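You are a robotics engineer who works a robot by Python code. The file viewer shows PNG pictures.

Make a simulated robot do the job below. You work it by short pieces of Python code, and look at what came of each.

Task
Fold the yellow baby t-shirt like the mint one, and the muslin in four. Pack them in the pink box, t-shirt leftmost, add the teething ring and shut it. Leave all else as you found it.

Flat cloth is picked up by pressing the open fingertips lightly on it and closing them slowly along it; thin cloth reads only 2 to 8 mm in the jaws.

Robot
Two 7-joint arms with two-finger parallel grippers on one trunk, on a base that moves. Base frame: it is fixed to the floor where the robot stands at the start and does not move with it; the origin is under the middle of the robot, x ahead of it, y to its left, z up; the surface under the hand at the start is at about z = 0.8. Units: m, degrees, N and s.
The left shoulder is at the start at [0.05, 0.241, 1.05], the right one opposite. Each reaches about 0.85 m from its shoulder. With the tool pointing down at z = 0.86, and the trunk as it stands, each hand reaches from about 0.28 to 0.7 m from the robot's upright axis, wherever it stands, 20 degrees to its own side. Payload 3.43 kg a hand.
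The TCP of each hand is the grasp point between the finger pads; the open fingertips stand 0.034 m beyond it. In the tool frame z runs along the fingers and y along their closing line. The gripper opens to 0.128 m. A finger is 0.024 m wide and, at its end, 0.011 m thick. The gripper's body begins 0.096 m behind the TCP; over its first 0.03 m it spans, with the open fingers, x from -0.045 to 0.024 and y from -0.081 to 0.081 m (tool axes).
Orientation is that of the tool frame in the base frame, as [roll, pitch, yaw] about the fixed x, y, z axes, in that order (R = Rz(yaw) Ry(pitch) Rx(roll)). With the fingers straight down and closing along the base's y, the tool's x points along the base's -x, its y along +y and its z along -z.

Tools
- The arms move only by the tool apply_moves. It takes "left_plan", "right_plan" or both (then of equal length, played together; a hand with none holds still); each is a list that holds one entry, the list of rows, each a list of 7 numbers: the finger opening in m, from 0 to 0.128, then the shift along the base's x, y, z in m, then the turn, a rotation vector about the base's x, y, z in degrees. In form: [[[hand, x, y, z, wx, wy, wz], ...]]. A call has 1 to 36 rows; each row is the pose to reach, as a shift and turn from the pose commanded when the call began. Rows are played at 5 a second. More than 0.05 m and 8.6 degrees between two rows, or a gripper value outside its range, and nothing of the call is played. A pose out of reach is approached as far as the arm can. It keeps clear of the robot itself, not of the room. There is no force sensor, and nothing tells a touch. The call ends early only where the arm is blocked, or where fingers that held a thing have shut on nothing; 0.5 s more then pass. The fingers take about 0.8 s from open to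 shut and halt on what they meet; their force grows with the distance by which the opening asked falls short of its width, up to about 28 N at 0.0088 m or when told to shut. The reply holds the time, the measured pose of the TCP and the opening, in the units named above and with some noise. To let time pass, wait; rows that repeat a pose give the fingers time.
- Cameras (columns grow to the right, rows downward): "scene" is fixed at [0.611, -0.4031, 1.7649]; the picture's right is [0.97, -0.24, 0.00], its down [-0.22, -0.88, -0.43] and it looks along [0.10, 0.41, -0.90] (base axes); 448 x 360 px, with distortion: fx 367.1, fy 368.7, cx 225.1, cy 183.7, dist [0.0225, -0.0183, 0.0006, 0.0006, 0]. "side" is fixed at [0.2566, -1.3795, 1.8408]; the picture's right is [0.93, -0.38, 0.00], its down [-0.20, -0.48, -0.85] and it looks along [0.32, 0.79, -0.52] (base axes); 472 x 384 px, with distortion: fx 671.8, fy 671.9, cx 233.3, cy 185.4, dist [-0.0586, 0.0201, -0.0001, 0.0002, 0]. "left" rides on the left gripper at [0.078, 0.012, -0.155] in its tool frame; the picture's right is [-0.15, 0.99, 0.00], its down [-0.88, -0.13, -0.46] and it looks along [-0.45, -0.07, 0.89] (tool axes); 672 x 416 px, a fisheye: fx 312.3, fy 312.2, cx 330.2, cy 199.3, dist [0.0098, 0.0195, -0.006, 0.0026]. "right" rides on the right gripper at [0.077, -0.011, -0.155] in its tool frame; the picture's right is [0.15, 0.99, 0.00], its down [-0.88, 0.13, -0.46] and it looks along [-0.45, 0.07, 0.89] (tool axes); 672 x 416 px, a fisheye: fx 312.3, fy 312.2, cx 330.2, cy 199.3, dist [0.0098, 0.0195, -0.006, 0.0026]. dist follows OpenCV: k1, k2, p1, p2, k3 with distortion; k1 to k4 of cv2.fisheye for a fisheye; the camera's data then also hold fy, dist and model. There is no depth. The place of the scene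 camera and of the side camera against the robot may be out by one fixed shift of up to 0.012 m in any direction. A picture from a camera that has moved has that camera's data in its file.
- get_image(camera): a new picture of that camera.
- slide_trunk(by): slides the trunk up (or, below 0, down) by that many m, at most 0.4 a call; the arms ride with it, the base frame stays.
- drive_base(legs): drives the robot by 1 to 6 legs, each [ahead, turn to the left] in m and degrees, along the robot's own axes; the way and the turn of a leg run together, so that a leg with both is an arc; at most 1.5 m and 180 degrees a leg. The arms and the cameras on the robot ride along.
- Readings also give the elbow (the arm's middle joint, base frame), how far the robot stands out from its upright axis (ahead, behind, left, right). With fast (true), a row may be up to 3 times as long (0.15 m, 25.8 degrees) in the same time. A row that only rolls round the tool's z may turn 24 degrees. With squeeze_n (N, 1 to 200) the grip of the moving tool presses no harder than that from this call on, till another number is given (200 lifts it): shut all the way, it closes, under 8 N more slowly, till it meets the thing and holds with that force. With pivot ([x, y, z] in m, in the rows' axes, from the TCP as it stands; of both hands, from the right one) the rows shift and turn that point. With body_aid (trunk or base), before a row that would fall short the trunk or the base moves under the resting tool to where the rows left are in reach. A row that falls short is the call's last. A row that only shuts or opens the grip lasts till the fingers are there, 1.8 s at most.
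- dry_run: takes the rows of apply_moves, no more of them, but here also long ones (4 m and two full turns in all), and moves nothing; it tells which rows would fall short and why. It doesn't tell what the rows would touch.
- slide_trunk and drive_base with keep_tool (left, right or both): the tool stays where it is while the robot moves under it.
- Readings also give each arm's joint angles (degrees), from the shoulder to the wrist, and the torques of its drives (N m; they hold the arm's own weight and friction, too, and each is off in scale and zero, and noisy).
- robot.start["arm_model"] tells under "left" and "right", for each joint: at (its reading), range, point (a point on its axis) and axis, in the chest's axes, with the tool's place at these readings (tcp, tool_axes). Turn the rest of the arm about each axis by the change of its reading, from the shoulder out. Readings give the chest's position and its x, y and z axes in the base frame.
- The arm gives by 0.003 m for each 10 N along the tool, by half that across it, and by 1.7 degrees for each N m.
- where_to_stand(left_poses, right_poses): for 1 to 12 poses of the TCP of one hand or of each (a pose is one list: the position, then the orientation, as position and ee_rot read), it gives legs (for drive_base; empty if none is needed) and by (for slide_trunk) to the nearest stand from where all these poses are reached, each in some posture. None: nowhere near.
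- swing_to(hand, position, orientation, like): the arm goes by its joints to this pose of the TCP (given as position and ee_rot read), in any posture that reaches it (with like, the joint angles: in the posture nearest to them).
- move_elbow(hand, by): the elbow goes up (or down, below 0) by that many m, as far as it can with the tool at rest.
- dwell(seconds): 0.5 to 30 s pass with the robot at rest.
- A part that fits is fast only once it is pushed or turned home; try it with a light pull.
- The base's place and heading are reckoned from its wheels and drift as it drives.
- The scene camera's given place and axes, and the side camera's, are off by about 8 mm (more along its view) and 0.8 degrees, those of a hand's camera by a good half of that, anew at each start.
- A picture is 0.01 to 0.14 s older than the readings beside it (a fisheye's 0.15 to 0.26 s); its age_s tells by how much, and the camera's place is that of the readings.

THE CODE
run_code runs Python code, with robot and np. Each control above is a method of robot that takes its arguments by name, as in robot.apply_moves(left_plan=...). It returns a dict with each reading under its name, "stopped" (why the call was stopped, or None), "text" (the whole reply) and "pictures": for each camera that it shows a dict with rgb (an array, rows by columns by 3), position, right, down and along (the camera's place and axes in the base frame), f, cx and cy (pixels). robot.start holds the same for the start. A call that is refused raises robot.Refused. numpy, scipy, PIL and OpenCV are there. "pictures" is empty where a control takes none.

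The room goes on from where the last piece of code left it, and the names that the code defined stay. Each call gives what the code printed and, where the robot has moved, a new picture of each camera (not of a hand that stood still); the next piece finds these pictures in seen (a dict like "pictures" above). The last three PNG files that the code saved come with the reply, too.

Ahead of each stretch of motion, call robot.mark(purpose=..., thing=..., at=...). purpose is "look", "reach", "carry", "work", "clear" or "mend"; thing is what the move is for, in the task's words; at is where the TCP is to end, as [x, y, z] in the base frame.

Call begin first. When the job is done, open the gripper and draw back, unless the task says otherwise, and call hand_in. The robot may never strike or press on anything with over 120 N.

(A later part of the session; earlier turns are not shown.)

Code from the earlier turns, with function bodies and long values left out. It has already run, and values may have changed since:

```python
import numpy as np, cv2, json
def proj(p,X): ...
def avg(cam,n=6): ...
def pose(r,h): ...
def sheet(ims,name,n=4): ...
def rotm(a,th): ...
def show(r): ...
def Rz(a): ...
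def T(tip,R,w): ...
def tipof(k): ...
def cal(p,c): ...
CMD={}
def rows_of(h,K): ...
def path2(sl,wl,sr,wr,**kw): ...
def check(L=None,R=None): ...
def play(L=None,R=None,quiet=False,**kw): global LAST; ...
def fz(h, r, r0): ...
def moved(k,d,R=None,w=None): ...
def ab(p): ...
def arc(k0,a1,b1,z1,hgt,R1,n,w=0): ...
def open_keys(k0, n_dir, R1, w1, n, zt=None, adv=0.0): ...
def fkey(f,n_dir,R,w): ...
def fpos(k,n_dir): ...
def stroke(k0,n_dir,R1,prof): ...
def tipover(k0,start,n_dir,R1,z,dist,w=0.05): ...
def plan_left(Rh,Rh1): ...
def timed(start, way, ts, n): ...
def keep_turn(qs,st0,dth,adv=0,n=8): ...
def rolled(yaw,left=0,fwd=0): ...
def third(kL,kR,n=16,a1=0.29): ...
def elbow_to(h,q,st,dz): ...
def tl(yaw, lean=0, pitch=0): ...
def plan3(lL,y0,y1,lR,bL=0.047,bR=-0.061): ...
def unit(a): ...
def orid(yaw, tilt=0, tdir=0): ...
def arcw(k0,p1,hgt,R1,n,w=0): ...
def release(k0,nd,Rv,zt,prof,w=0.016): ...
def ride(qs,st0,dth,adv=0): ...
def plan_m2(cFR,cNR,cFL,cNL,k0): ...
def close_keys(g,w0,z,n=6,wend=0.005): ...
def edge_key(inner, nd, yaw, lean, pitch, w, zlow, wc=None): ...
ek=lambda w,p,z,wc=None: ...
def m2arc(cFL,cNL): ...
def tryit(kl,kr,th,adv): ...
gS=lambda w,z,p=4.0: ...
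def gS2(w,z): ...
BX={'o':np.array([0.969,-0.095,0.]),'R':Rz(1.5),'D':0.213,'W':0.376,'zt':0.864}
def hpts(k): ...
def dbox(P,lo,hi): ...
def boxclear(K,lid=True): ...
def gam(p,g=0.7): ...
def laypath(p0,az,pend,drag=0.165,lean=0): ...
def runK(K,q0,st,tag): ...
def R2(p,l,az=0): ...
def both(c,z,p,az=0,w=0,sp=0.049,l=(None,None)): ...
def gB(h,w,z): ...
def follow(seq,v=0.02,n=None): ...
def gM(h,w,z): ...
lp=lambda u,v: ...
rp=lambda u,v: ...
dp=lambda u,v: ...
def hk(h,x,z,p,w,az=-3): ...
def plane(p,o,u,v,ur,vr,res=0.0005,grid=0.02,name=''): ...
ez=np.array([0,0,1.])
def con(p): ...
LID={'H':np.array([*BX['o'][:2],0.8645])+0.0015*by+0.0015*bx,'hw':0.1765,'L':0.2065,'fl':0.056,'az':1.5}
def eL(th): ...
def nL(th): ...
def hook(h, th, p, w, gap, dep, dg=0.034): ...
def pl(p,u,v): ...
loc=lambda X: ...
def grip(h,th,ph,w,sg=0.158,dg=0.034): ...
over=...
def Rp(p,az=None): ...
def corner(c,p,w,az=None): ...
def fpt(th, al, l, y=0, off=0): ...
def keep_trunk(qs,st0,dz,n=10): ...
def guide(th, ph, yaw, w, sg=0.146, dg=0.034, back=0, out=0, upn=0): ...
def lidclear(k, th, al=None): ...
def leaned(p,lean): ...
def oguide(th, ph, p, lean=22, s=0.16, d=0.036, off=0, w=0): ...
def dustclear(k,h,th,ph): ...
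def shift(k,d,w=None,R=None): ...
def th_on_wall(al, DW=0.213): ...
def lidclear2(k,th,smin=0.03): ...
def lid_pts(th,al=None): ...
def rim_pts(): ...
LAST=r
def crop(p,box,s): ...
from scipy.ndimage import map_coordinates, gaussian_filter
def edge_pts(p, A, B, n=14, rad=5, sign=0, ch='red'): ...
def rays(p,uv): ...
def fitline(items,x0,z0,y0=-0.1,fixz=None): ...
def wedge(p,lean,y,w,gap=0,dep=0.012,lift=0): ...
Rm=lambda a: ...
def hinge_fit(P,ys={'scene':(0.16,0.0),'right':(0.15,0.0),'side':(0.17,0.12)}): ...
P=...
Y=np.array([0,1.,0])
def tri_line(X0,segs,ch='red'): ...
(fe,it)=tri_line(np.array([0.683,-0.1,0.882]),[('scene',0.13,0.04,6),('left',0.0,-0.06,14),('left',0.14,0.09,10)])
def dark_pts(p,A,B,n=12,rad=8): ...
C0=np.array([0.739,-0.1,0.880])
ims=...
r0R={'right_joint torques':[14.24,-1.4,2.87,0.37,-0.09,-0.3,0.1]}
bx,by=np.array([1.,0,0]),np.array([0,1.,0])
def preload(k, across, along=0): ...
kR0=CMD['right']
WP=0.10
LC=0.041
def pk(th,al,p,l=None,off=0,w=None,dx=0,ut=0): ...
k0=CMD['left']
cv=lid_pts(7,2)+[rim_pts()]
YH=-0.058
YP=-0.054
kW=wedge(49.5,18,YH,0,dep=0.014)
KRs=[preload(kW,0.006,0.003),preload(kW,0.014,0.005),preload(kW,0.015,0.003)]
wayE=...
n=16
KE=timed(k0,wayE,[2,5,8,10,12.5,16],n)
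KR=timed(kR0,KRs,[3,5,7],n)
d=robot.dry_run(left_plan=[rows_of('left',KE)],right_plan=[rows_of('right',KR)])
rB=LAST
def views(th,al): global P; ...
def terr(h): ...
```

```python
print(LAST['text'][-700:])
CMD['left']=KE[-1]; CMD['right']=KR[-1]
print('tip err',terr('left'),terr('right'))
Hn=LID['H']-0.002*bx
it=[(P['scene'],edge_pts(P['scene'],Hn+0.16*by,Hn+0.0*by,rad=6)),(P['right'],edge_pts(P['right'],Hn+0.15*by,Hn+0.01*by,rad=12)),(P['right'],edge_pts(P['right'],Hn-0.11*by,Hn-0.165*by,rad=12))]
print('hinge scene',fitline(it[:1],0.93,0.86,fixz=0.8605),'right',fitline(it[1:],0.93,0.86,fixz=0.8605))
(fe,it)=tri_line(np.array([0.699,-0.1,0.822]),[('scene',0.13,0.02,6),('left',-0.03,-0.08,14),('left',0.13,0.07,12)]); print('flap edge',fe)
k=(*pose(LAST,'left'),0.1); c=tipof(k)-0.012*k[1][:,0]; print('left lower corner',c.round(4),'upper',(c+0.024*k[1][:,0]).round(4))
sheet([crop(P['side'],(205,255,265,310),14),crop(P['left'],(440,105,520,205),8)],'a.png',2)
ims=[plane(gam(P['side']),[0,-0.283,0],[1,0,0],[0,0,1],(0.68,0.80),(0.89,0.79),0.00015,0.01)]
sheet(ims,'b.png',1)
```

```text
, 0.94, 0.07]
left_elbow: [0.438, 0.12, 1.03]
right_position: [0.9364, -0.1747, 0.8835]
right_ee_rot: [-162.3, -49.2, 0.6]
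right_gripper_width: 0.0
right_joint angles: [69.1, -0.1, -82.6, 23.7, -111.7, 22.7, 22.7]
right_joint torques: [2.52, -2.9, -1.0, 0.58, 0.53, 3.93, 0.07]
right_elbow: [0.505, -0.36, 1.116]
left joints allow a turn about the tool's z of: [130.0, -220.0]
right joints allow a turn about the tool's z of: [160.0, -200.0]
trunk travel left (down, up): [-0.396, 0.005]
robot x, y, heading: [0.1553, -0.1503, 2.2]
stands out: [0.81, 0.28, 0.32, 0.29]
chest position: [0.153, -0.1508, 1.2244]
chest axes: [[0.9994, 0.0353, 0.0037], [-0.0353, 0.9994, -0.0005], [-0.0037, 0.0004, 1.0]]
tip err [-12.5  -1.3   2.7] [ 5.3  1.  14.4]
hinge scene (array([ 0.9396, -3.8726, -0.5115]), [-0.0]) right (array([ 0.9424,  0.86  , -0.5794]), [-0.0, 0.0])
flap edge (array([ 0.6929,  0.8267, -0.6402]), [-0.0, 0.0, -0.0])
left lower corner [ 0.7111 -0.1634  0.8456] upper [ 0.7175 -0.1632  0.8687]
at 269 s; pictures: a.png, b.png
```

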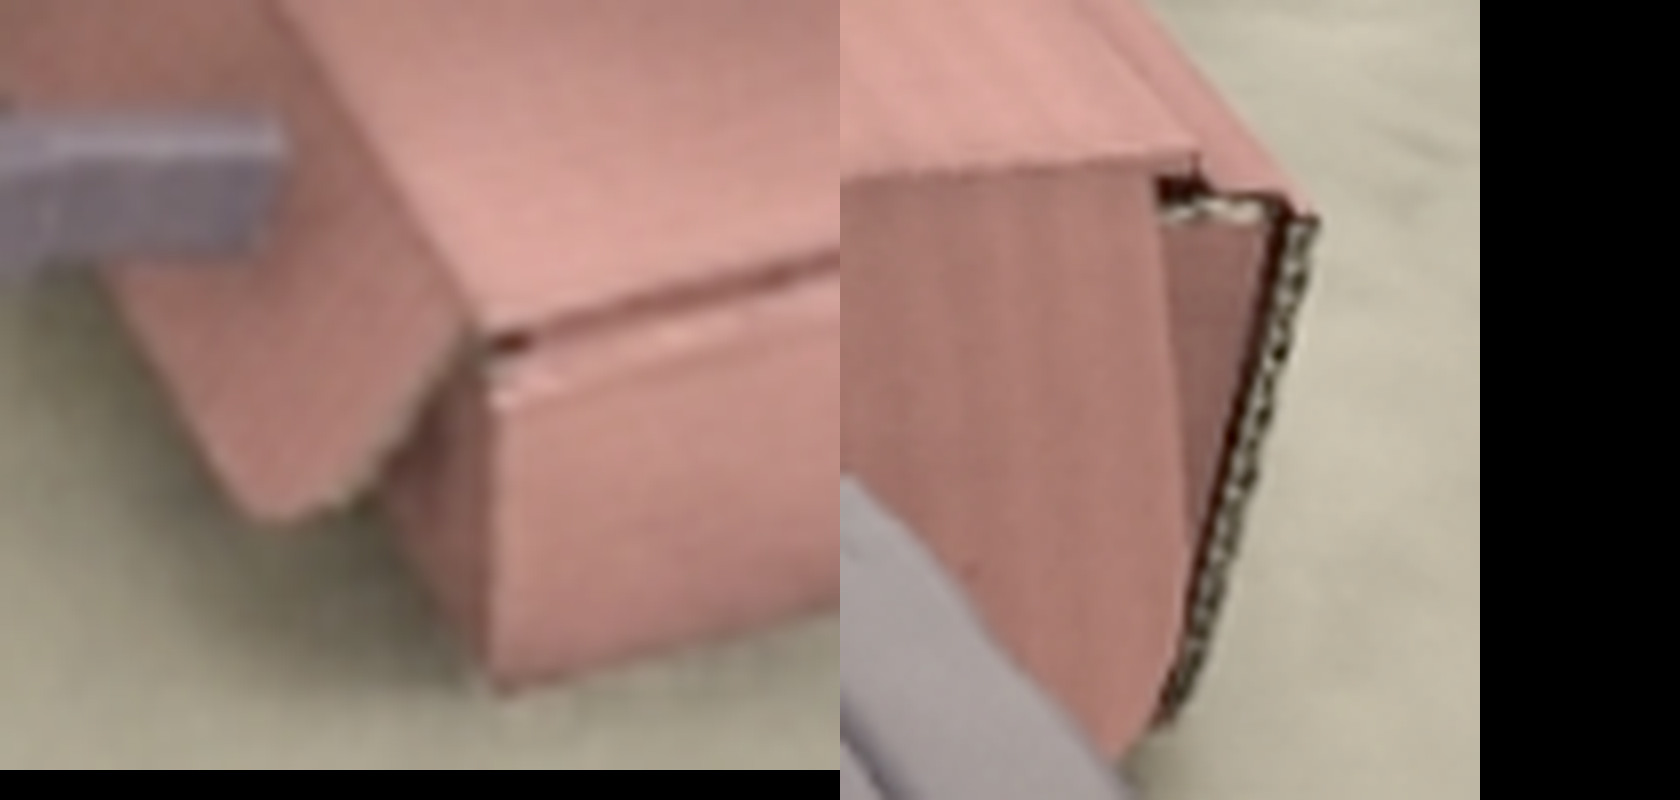

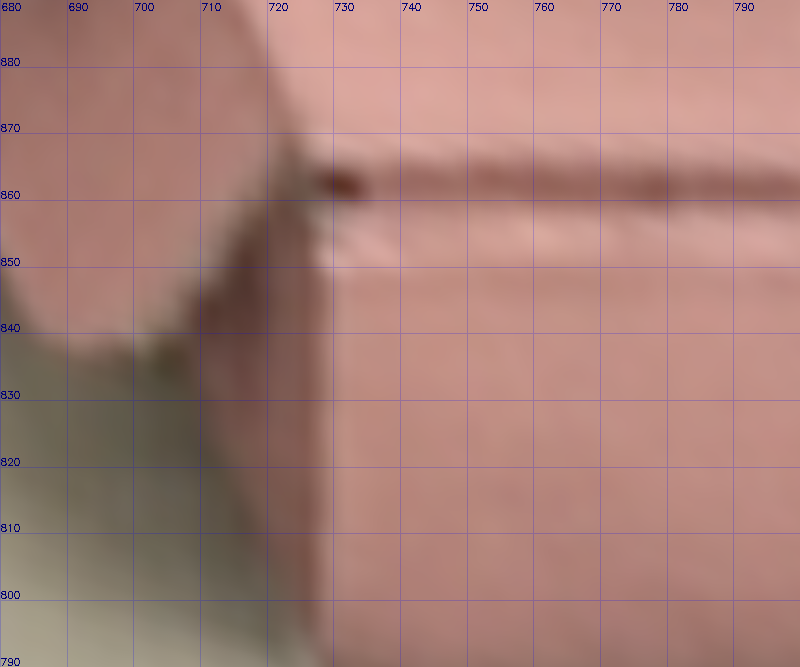

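```python
LID.update(H=np.array([0.9405,-0.108,0.8605]),az=-0.5,L=0.208); bx,by=Rz(-0.5)@[1.,0,0],Rz(-0.5)@[0,1.,0]
BX.update(o=np.array([0.9405,-0.108,0]),R=Rz(-0.5),D=0.212); LC=0.032
def playp(L=None,R=None,**kw):
    # like play, for moves under load: the commanded pose is kept
    global LAST
    keys={h:K for h,K in(('left',L),('right',R)) if K}
    r=robot.apply_moves(**{h+'_plan':[rows_of(h,K)] for h,K in keys.items()},**kw); LAST=r
    for h,K in keys.items(): CMD[h]=K[-1]
    print('t',r['time'],'stopped',r['stopped'],'tip err',terr('left'),terr('right'),'F',fz('left',r,rB),fz('right',r,r0R),'chest',r['chest position'])
    k=(*pose(r,'left'),0.1); print('  left lower corner',(tipof(k)-0.012*k[1][:,0]).round(4),r['left_ee_rot'])
    if r['stopped']: print(r['text'][:400])
    return r
def pf(th,al,p,gx,gz): return shift(pk(th,al,p),gx*bx+gz*ez)
k0=CMD['left']
wayF=[pf(3.2,54,76,0.011,0.0025),pf(5.5,61,78,0.010,0.0025),pf(9,66,80,0.0095,0.0015)]
KF=timed(k0,wayF,[2,4,6],6); Q,m=check(L=KF); print(np.array([tipof(k) for k in [k0]+KF])[:,[0,2]].round(4).tolist())
robot.mark(purpose='work',thing='pink box front flap',at=KF[-1][0].round(3).tolist())
r=playp(L=KF); views(9,66)
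```

```text
{'wall_l': (0.181, 1), 'tab_l': (0.05, 0), 'body_l': (0.131, 0), 'lim_l': (0.03, 0), 'wall_r': (0.498, 0), 'tab_r': (0.108, 0), 'body_r': (0.142, 0), 'lim_r': (0.022, 0), 'arms': (0.092, 5)}
   rows {'left': 6} {'left': [53.0, 7.0, -106.0, 85.0, -28.0, -84.0, -71.0]}
[[0.7268, 0.8545], [0.7265, 0.8578], [0.7264, 0.8611], [0.7273, 0.864], [0.7289, 0.8673], [0.7304, 0.8719], [0.732, 0.8776]]
t 270.2 stopped None tip err [-0.3 -0.4  1.4] [ 6.2  0.5 15.1] F [-0.1 -0.7  1.5] [ 6.1 -2.6 15.1] chest [0.1547, -0.1513, 1.2245]
  left lower corner [ 0.7296 -0.1606  0.8672] [179.9, -80.1, -0.8]
at 270 s; pictures: scene, left, side, a.png, b.png
```

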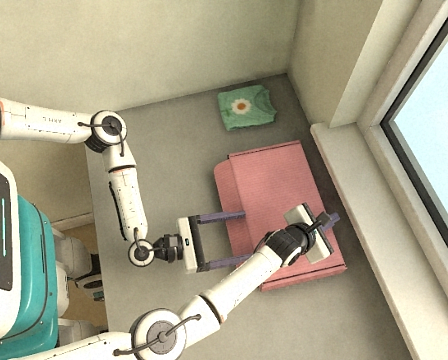

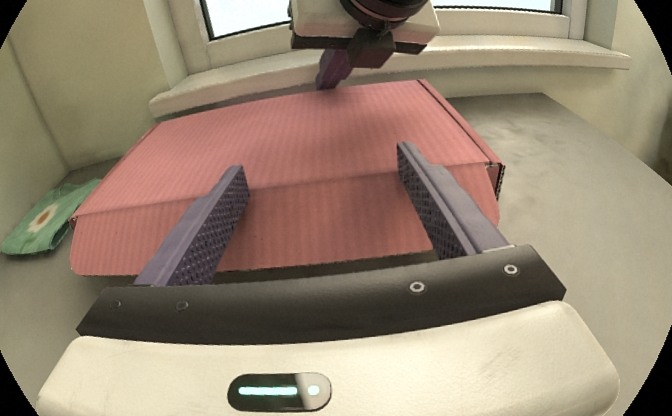

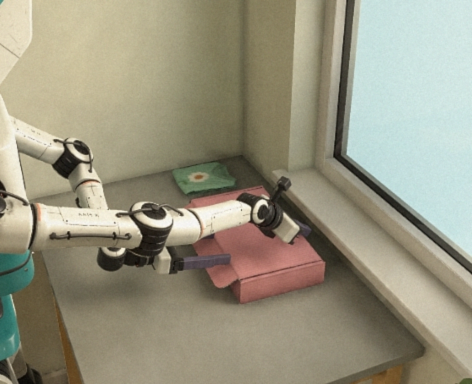

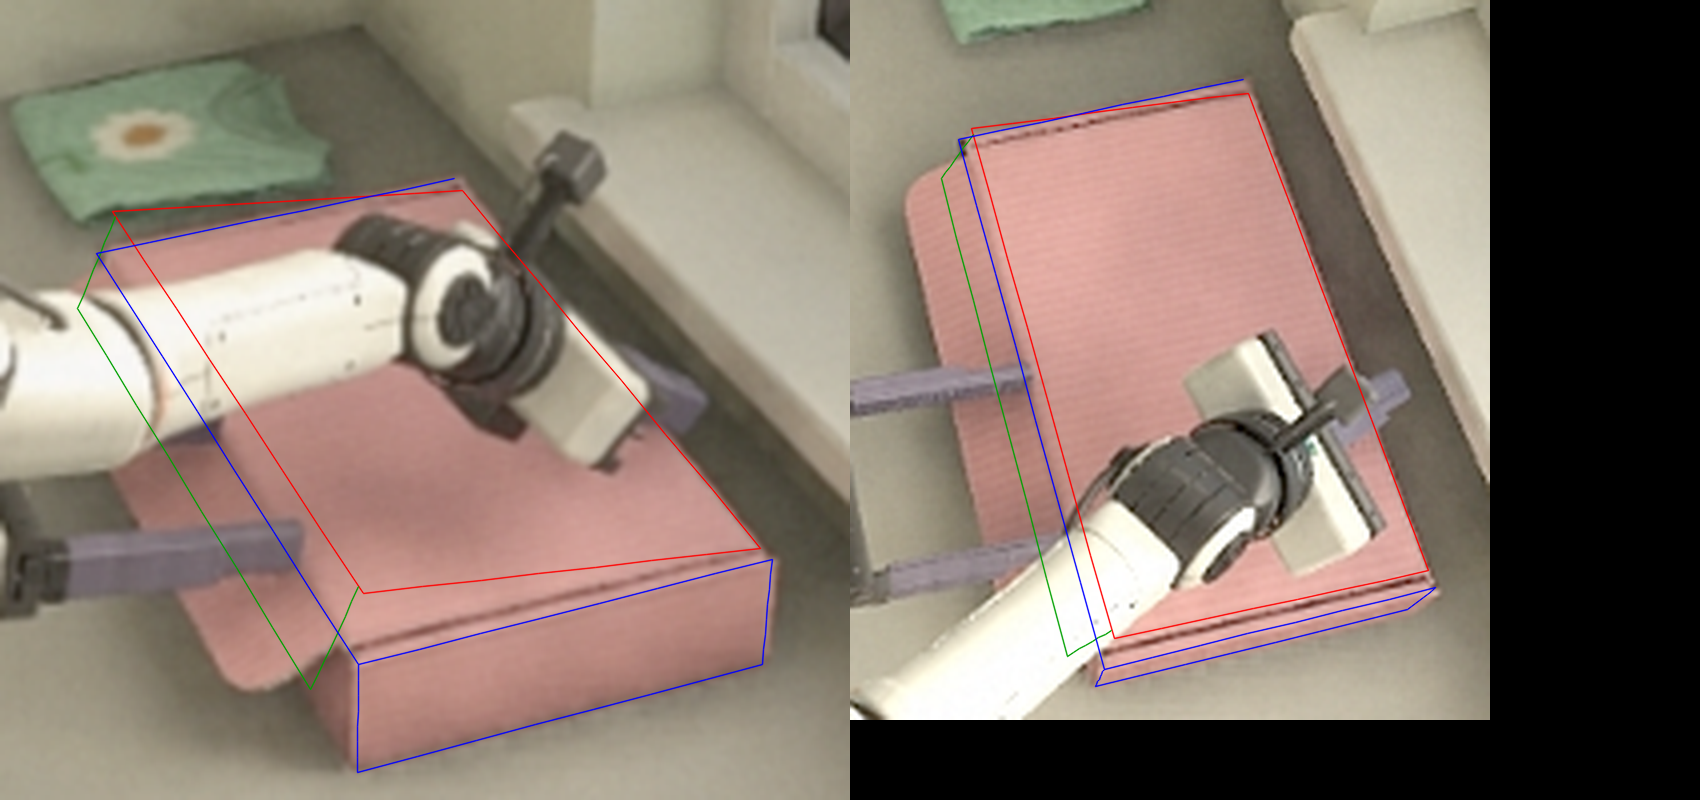

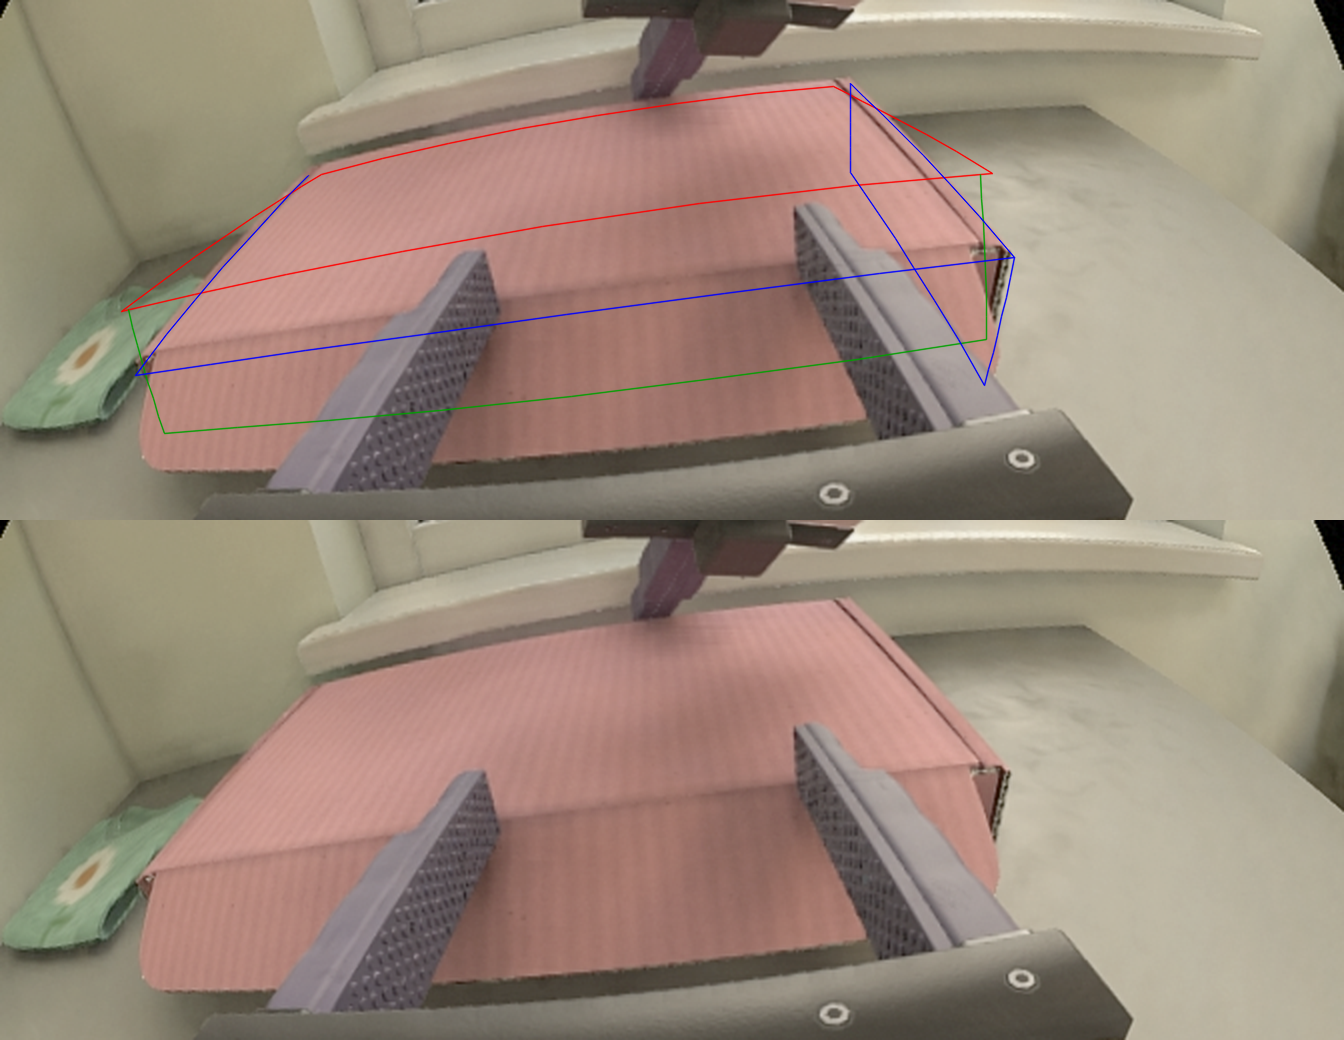

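```python
k0=CMD['left']; yP=tipof(k0)[1]
wayG=[corner(np.array([0.70,yP,0.872]),84,WP),corner(np.array([0.672,yP,0.878]),88,WP),corner(np.array([0.666,yP,0.886]),90,WP)]
KG=timed(k0,wayG,[2,4,6],6); Q,m=check(L=KG)
d=robot.dry_run(left_plan=[rows_of('left',KG)]); print(d['text'][:200])
robot.mark(purpose='mend',thing='pink box front flap',at=KG[-1][0].round(3).tolist())
r=playp(L=KG); rB=r; views(18,8)
```

```text
{'wall_l': (0.182, 0), 'tab_l': (0.052, 3), 'body_l': (0.074, 5), 'lim_l': (0.017, 5), 'wall_r': (0.499, 0), 'tab_r': (0.109, 0), 'body_r': (0.144, 0), 'lim_r': (0.023, 0), 'arms': (0.106, 0)}
   rows {'left': 6} {'left': [49.0, 7.0, -112.0, 91.0, -42.0, -98.0, -69.0]}
every row is in reach
t 272.4 stopped None tip err [ 0.7  0.3 -0.4] [ 4.3  2.  13.5] F [2.2 0.1 0.7] [ 5.2 -0.3 13. ] chest [0.1547, -0.1512, 1.2253]
  left lower corner [ 0.6667 -0.1599  0.8856] [161.3, -89.9, 18.0]
at 272 s; pictures: scene, left, side, a.png, b.png
```

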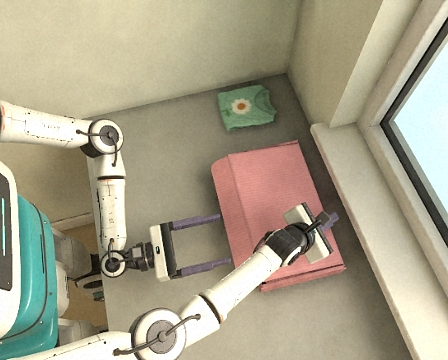

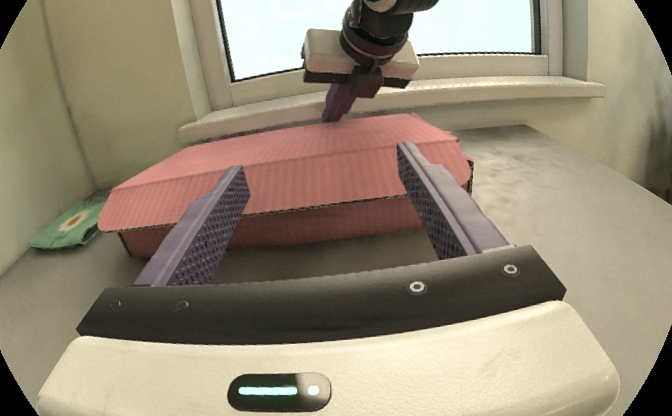

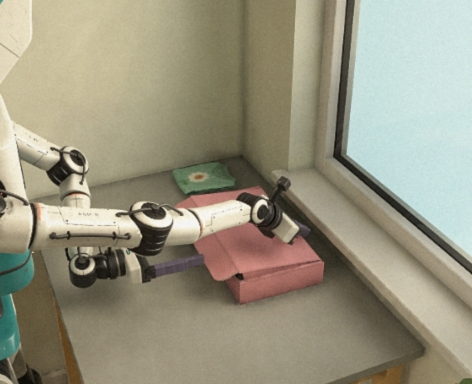

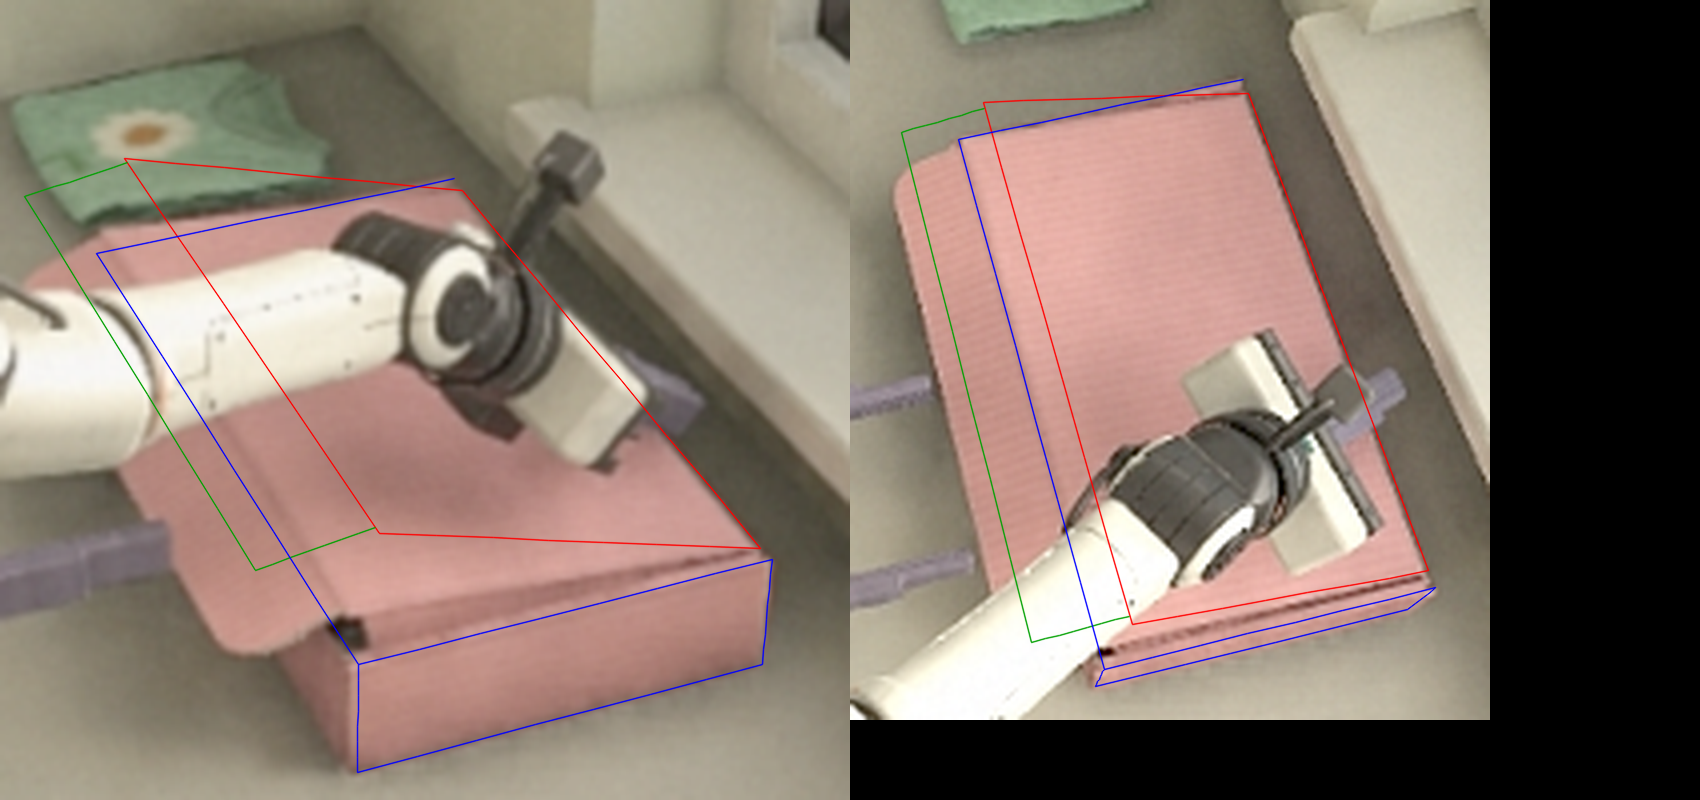

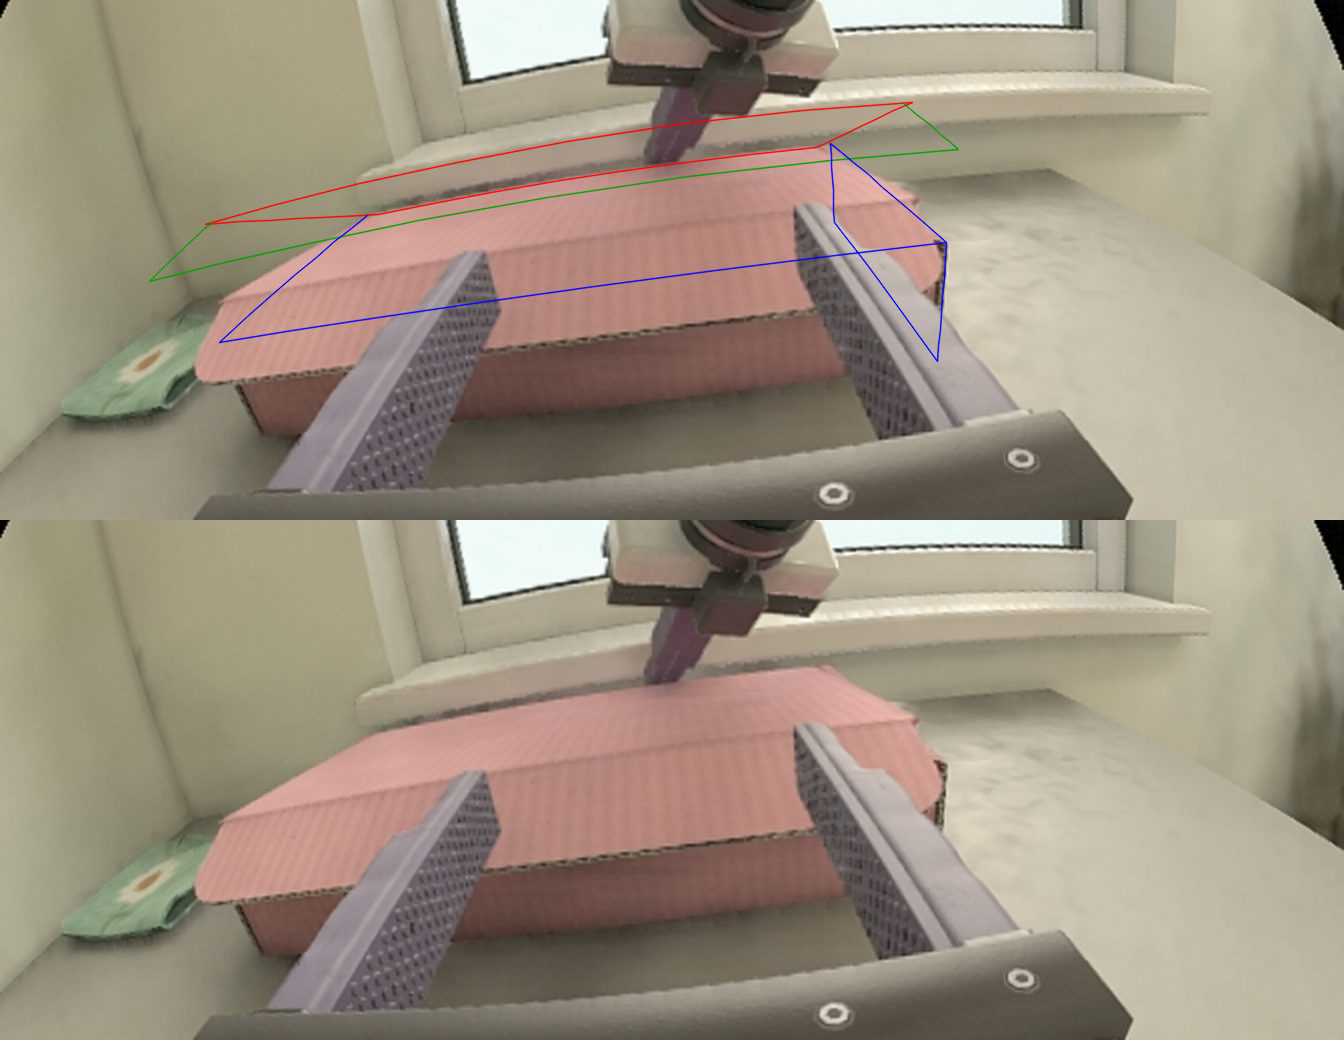

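```python
Hn=LID['H']
def hinge_now():
    it=[(P['scene'],edge_pts(P['scene'],Hn+0.16*by,Hn+0.0*by,rad=6)),(P['right'],edge_pts(P['right'],Hn+0.15*by,Hn+0.01*by,rad=12)),(P['right'],edge_pts(P['right'],Hn-0.11*by,Hn-0.165*by,rad=12))]
    print('hinge scene',fitline(it[:1],0.93,0.86,fixz=0.8605)[0][[0,2]],'right',fitline(it[1:],0.93,0.86,fixz=0.8605)[0][[0,2]])
hinge_now()
(fe,it)=tri_line(np.array([0.679,-0.1,0.860]),[('scene',0.13,-0.02,6),('left',-0.03,-0.08,14),('left',0.13,0.07,12)]); print('flap edge',fe)
for x in(0.676,0.678,0.680):
    p=P['left']; D=rays(p,it[1][1]); o=np.array(p['position']); print(x,(o[2]+(x-o[0])*D[:,2]/D[:,0]).mean().round(4))
print('side',[(z,fitline([(P['side'],edge_pts(P['side'],np.array([0.678,-0.19,z]),np.array([0.677,-0.255,z]),rad=5))],0.68,z,y0=-0.22,fixz=z)[0][0]) for z in(0.855,0.86,0.865)])
for th,al in[(4.5,20),(5,20),(5.5,20)]: print(th,al,fpt(th,al,0.058,-0.05).round(4))
cv=lid_pts(5,20)+[rim_pts()]
sheet([over(P['side'],cv,(170,150,340,310),5),over(P['scene'],cv,(200,120,360,300),4)],'a.png',2)
sheet([over(P['left'],cv,(0,40,672,300),2)],'b.png',1)
```

```text
hinge scene [ 0.9377 -0.3813] right [ 0.9403 -0.4982]
flap edge (array([ 0.6733,  0.8672, -0.6532]), [-0.0, 0.1, -0.1])
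0.676 0.8653
0.678 0.8642
0.68 0.8632
side [(0.855, np.float64(0.6769)), (0.86, np.float64(0.6747)), (0.865, np.float64(0.6727))]
4.5 20 [ 0.6778 -0.1557  0.8582]
5 20 [ 0.6779 -0.1557  0.86  ]
5.5 20 [ 0.6781 -0.1557  0.8618]
at 272 s; pictures: a.png, b.png
```

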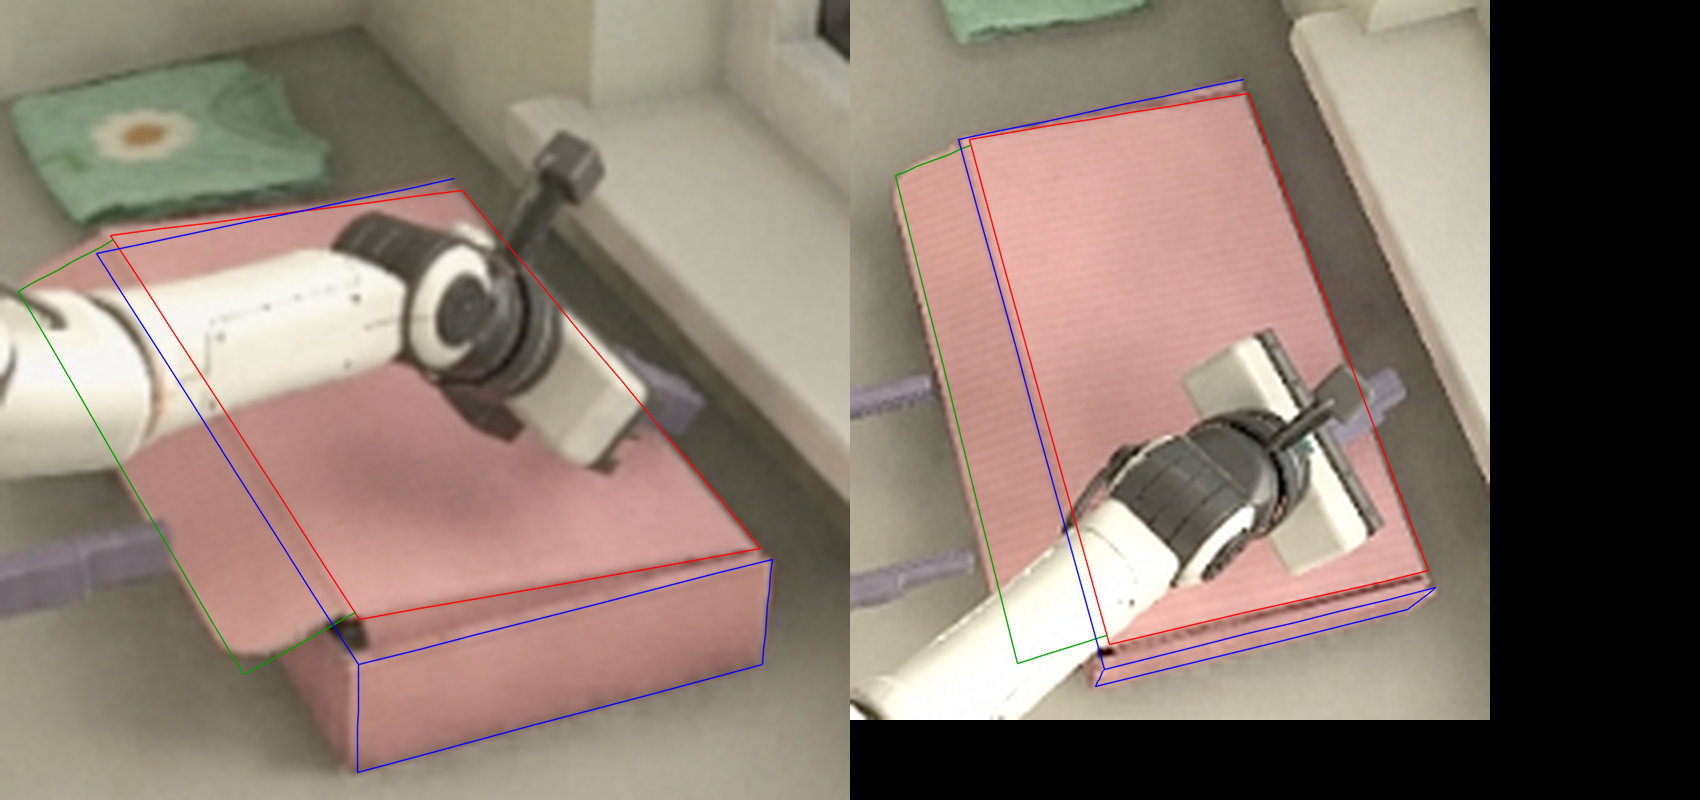

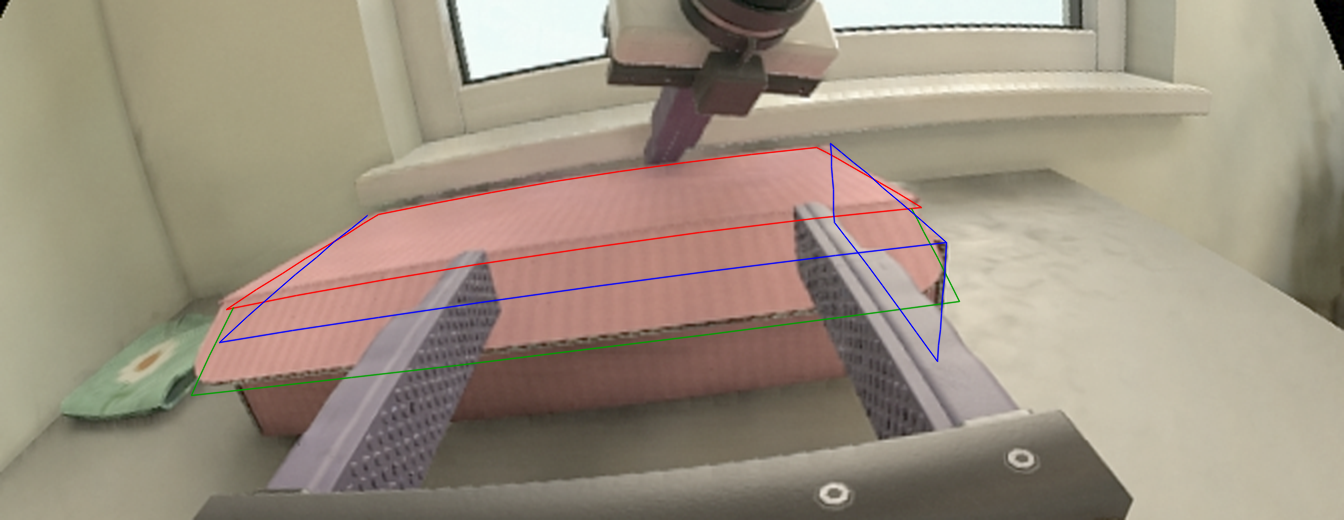

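```python
LID['H']=np.array([0.9385,-0.108,0.8605]); BX['o']=np.array([0.9385,-0.108,0])
k0=CMD['left']; c_=lambda x,z,p: corner(np.array([x,yP,z]),p,WP)
wayH=[c_(0.668,0.856,87.5),c_(0.675,0.8505,87),c_(0.690,0.8515,87),c_(0.705,0.858,88.5),c_(0.720,0.865,90),c_(0.7415,0.8675,90)]
KH=timed(k0,wayH,[2.5,4,7,10,12.5,16],16); Q,m=check(L=KH); print(boxclear(KH,False)); print(np.array([tipof(k)-0.012*k[1][:,0] for k in KH])[:,[0,2]].round(4).tolist())
d=robot.dry_run(left_plan=[rows_of('left',KH)]); print(d['text'][:200])
if 'every row is in reach' in d['text'] and m['tab_l'][0]>0.015:
    robot.mark(purpose='work',thing='pink box front flap',at=KH[-1][0].round(3).tolist())
    r=playp(L=KH); views(20.3,84)
```

```text
{'wall_l': (0.188, 0), 'tab_l': (0.027, 3), 'body_l': (0.075, 0), 'lim_l': (0.018, 0), 'wall_r': (0.498, 0), 'tab_r': (0.108, 0), 'body_r': (0.143, 0), 'lim_r': (0.022, 0), 'arms': (0.086, 15)}
   rows {'left': 16} {'left': [51.0, 4.0, -110.0, 75.0, -38.0, -86.0, -63.0]}
{'front': (0.0037, 12), 'left': (0.1686, 15), 'right': (0.0613, 15), 'back': (0.1936, 15), 'floor': (0.0204, 3)}
[[0.6663, 0.8705], [0.6673, 0.8595], [0.6697, 0.8534], [0.675, 0.8505], [0.6799, 0.8506], [0.685, 0.851], [0.69, 0.8515], [0.6949, 0.8529], [0.6998, 0.8554], [0.705, 0.858], [0.7108, 0.8611], [0.7169, 0.8641], [0.723, 0.8656], [0.7291, 0.8666], [0.7352, 0.8672], [0.7415, 0.8675]]
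every row is in reach
t 276.1 stopped None tip err [-2.2  0.1 -1.3] [ 4.7  2.1 13.5] F [-8.2  0.4 -1.6] [ 7.4  0.1 12. ] chest [0.1546, -0.1511, 1.2251]
  left lower corner [ 0.7393 -0.1601  0.8662] [-163.9, -89.9, -16.6]
at 276 s; pictures: scene, left, side, a.png, b.png
```

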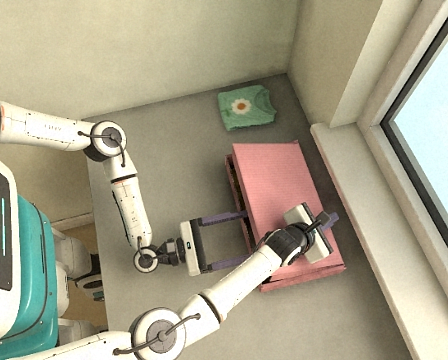

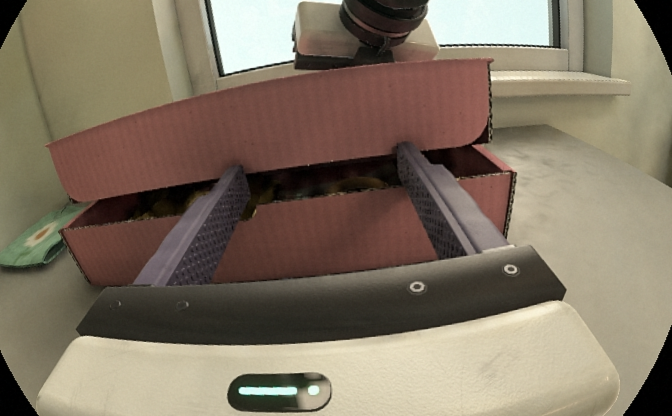

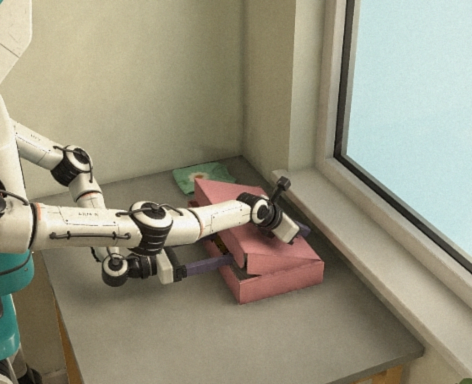

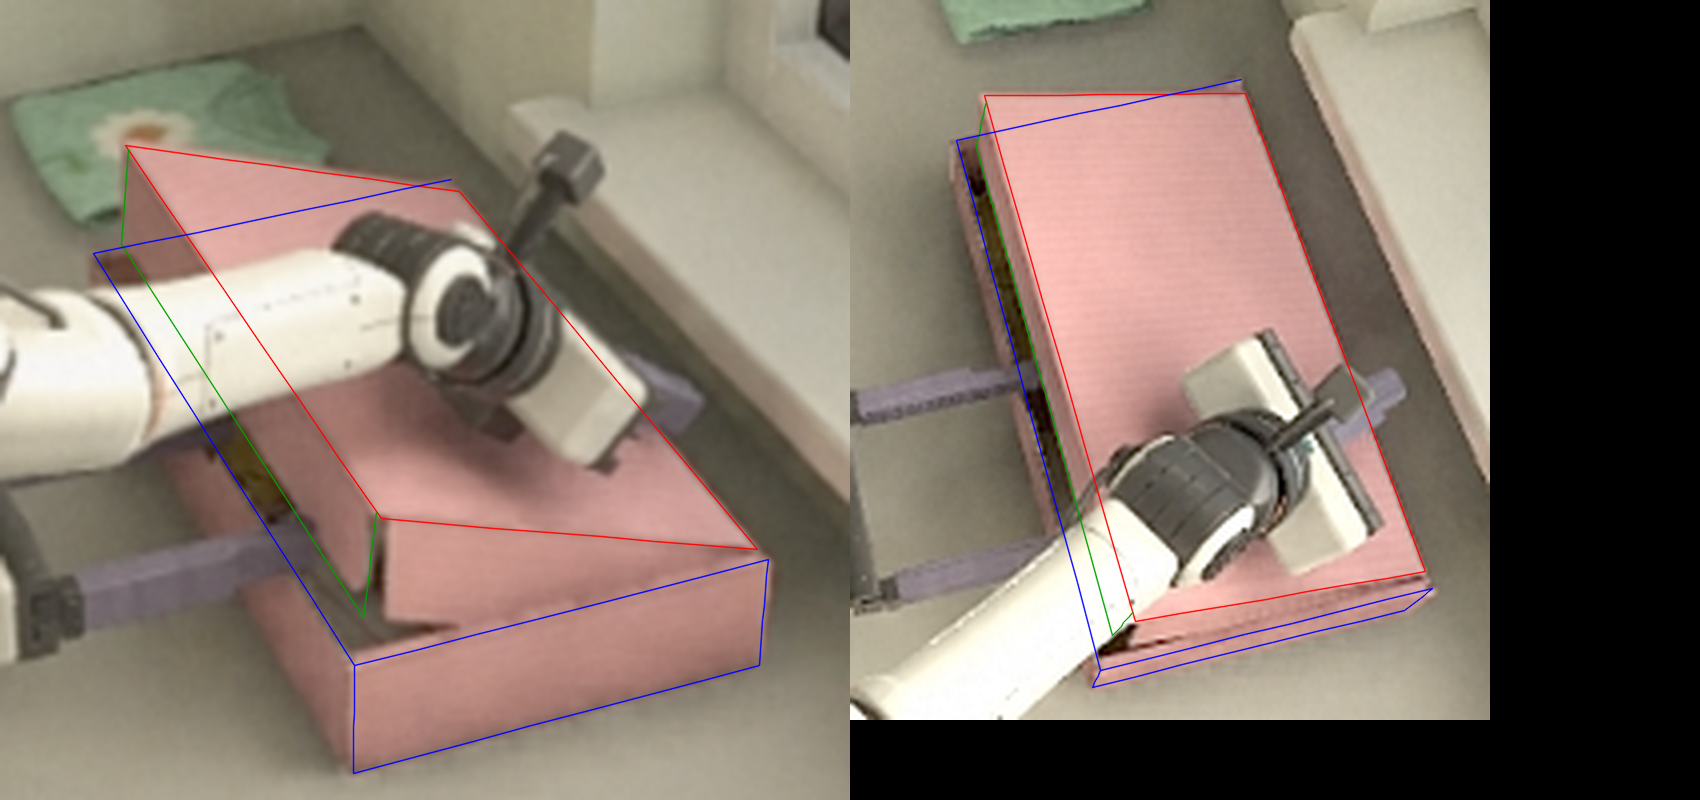

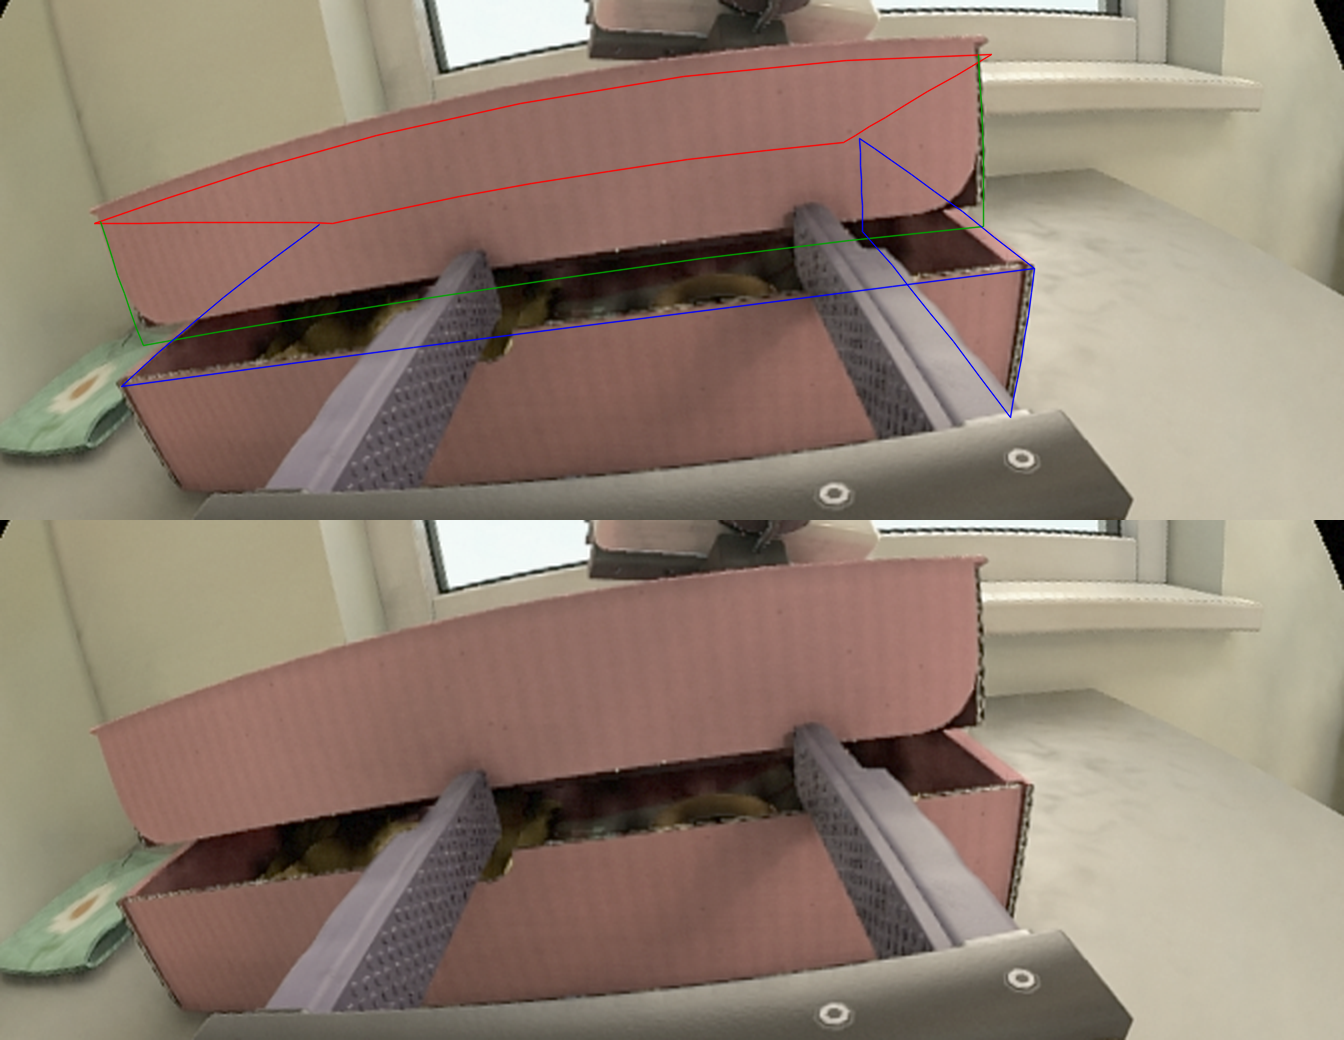

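```python
hinge_now()
o=np.array([0.9385,-0.108,0])
ims=[plane(gam(P['scene']),o+[0,0,0.862],by,bx,(0.20,-0.10),(-0.18,-0.235),0.00022,0.01),plane(gam(P['scene']),o+[0,0,0.879],by,bx,(0.20,-0.10),(-0.18,-0.235),0.00022,0.01),
     plane(gam(P['left']),o+[0,0,0.862],by,bx,(0.20,-0.20),(-0.18,-0.235),0.0003,0.01),plane(gam(P['left']),o-0.199*bx,by,ez,(0.20,-0.20),(0.945,0.85),0.0003,0.01)]
sheet(ims,'a.png',1)
Ehook=LID['H']+YH*by+0.0005*(bx+ez)
def pitch_about(k,E,dp):
    Rr=rotm(by,np.radians(-dp)); assert (Rr@k[1][:,2])[2]>k[1][2,2] or dp<=0
    return T(E+Rr@(tipof(k)-E),Rr@k[1],k[2])
kR1=CMD['right']; kAct=(*pose(LAST,'right'),0)
for dp in(0,3,5,6.5,8,9):
    k=pitch_about(kAct,Ehook,dp); print(dp,[t for t in np.arange(8,25,0.25) if lidclear2(k,t,0.05)<0.0][:1])
KZ=[preload(pitch_about(kR1,Ehook,dp),ac) for dp,ac in[(1,0.001),(2.3,0.003),(3.6,0.004),(4.9,0.004),(6,0.004),(6.8,0.004)]]
Q,m=check(R=KZ)
```

```text
hinge scene [ 0.9379 -0.3984] right [ 0.9404 -0.4713]
0 [np.float64(23.75)]
3 [np.float64(20.75)]
5 [np.float64(18.75)]
6.5 [np.float64(17.25)]
8 [np.float64(15.5)]
9 [np.float64(14.5)]
   {'wall_l': (0.201, 0), 'tab_l': (0.035, 0), 'body_l': (0.119, 0), 'lim_l': (0.027, 0), 'wall_r': (0.499, 5), 'tab_r': (0.084, 5), 'body_r': (0.141, 0), 'lim_r': (0.022, 0), 'arms': (0.062, 5)}
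   rows {'right': 6} {'right': [66.0, 4.0, -87.0, 31.0, -130.0, 18.0, 43.0]}
at 276 s; pictures: a.png
```

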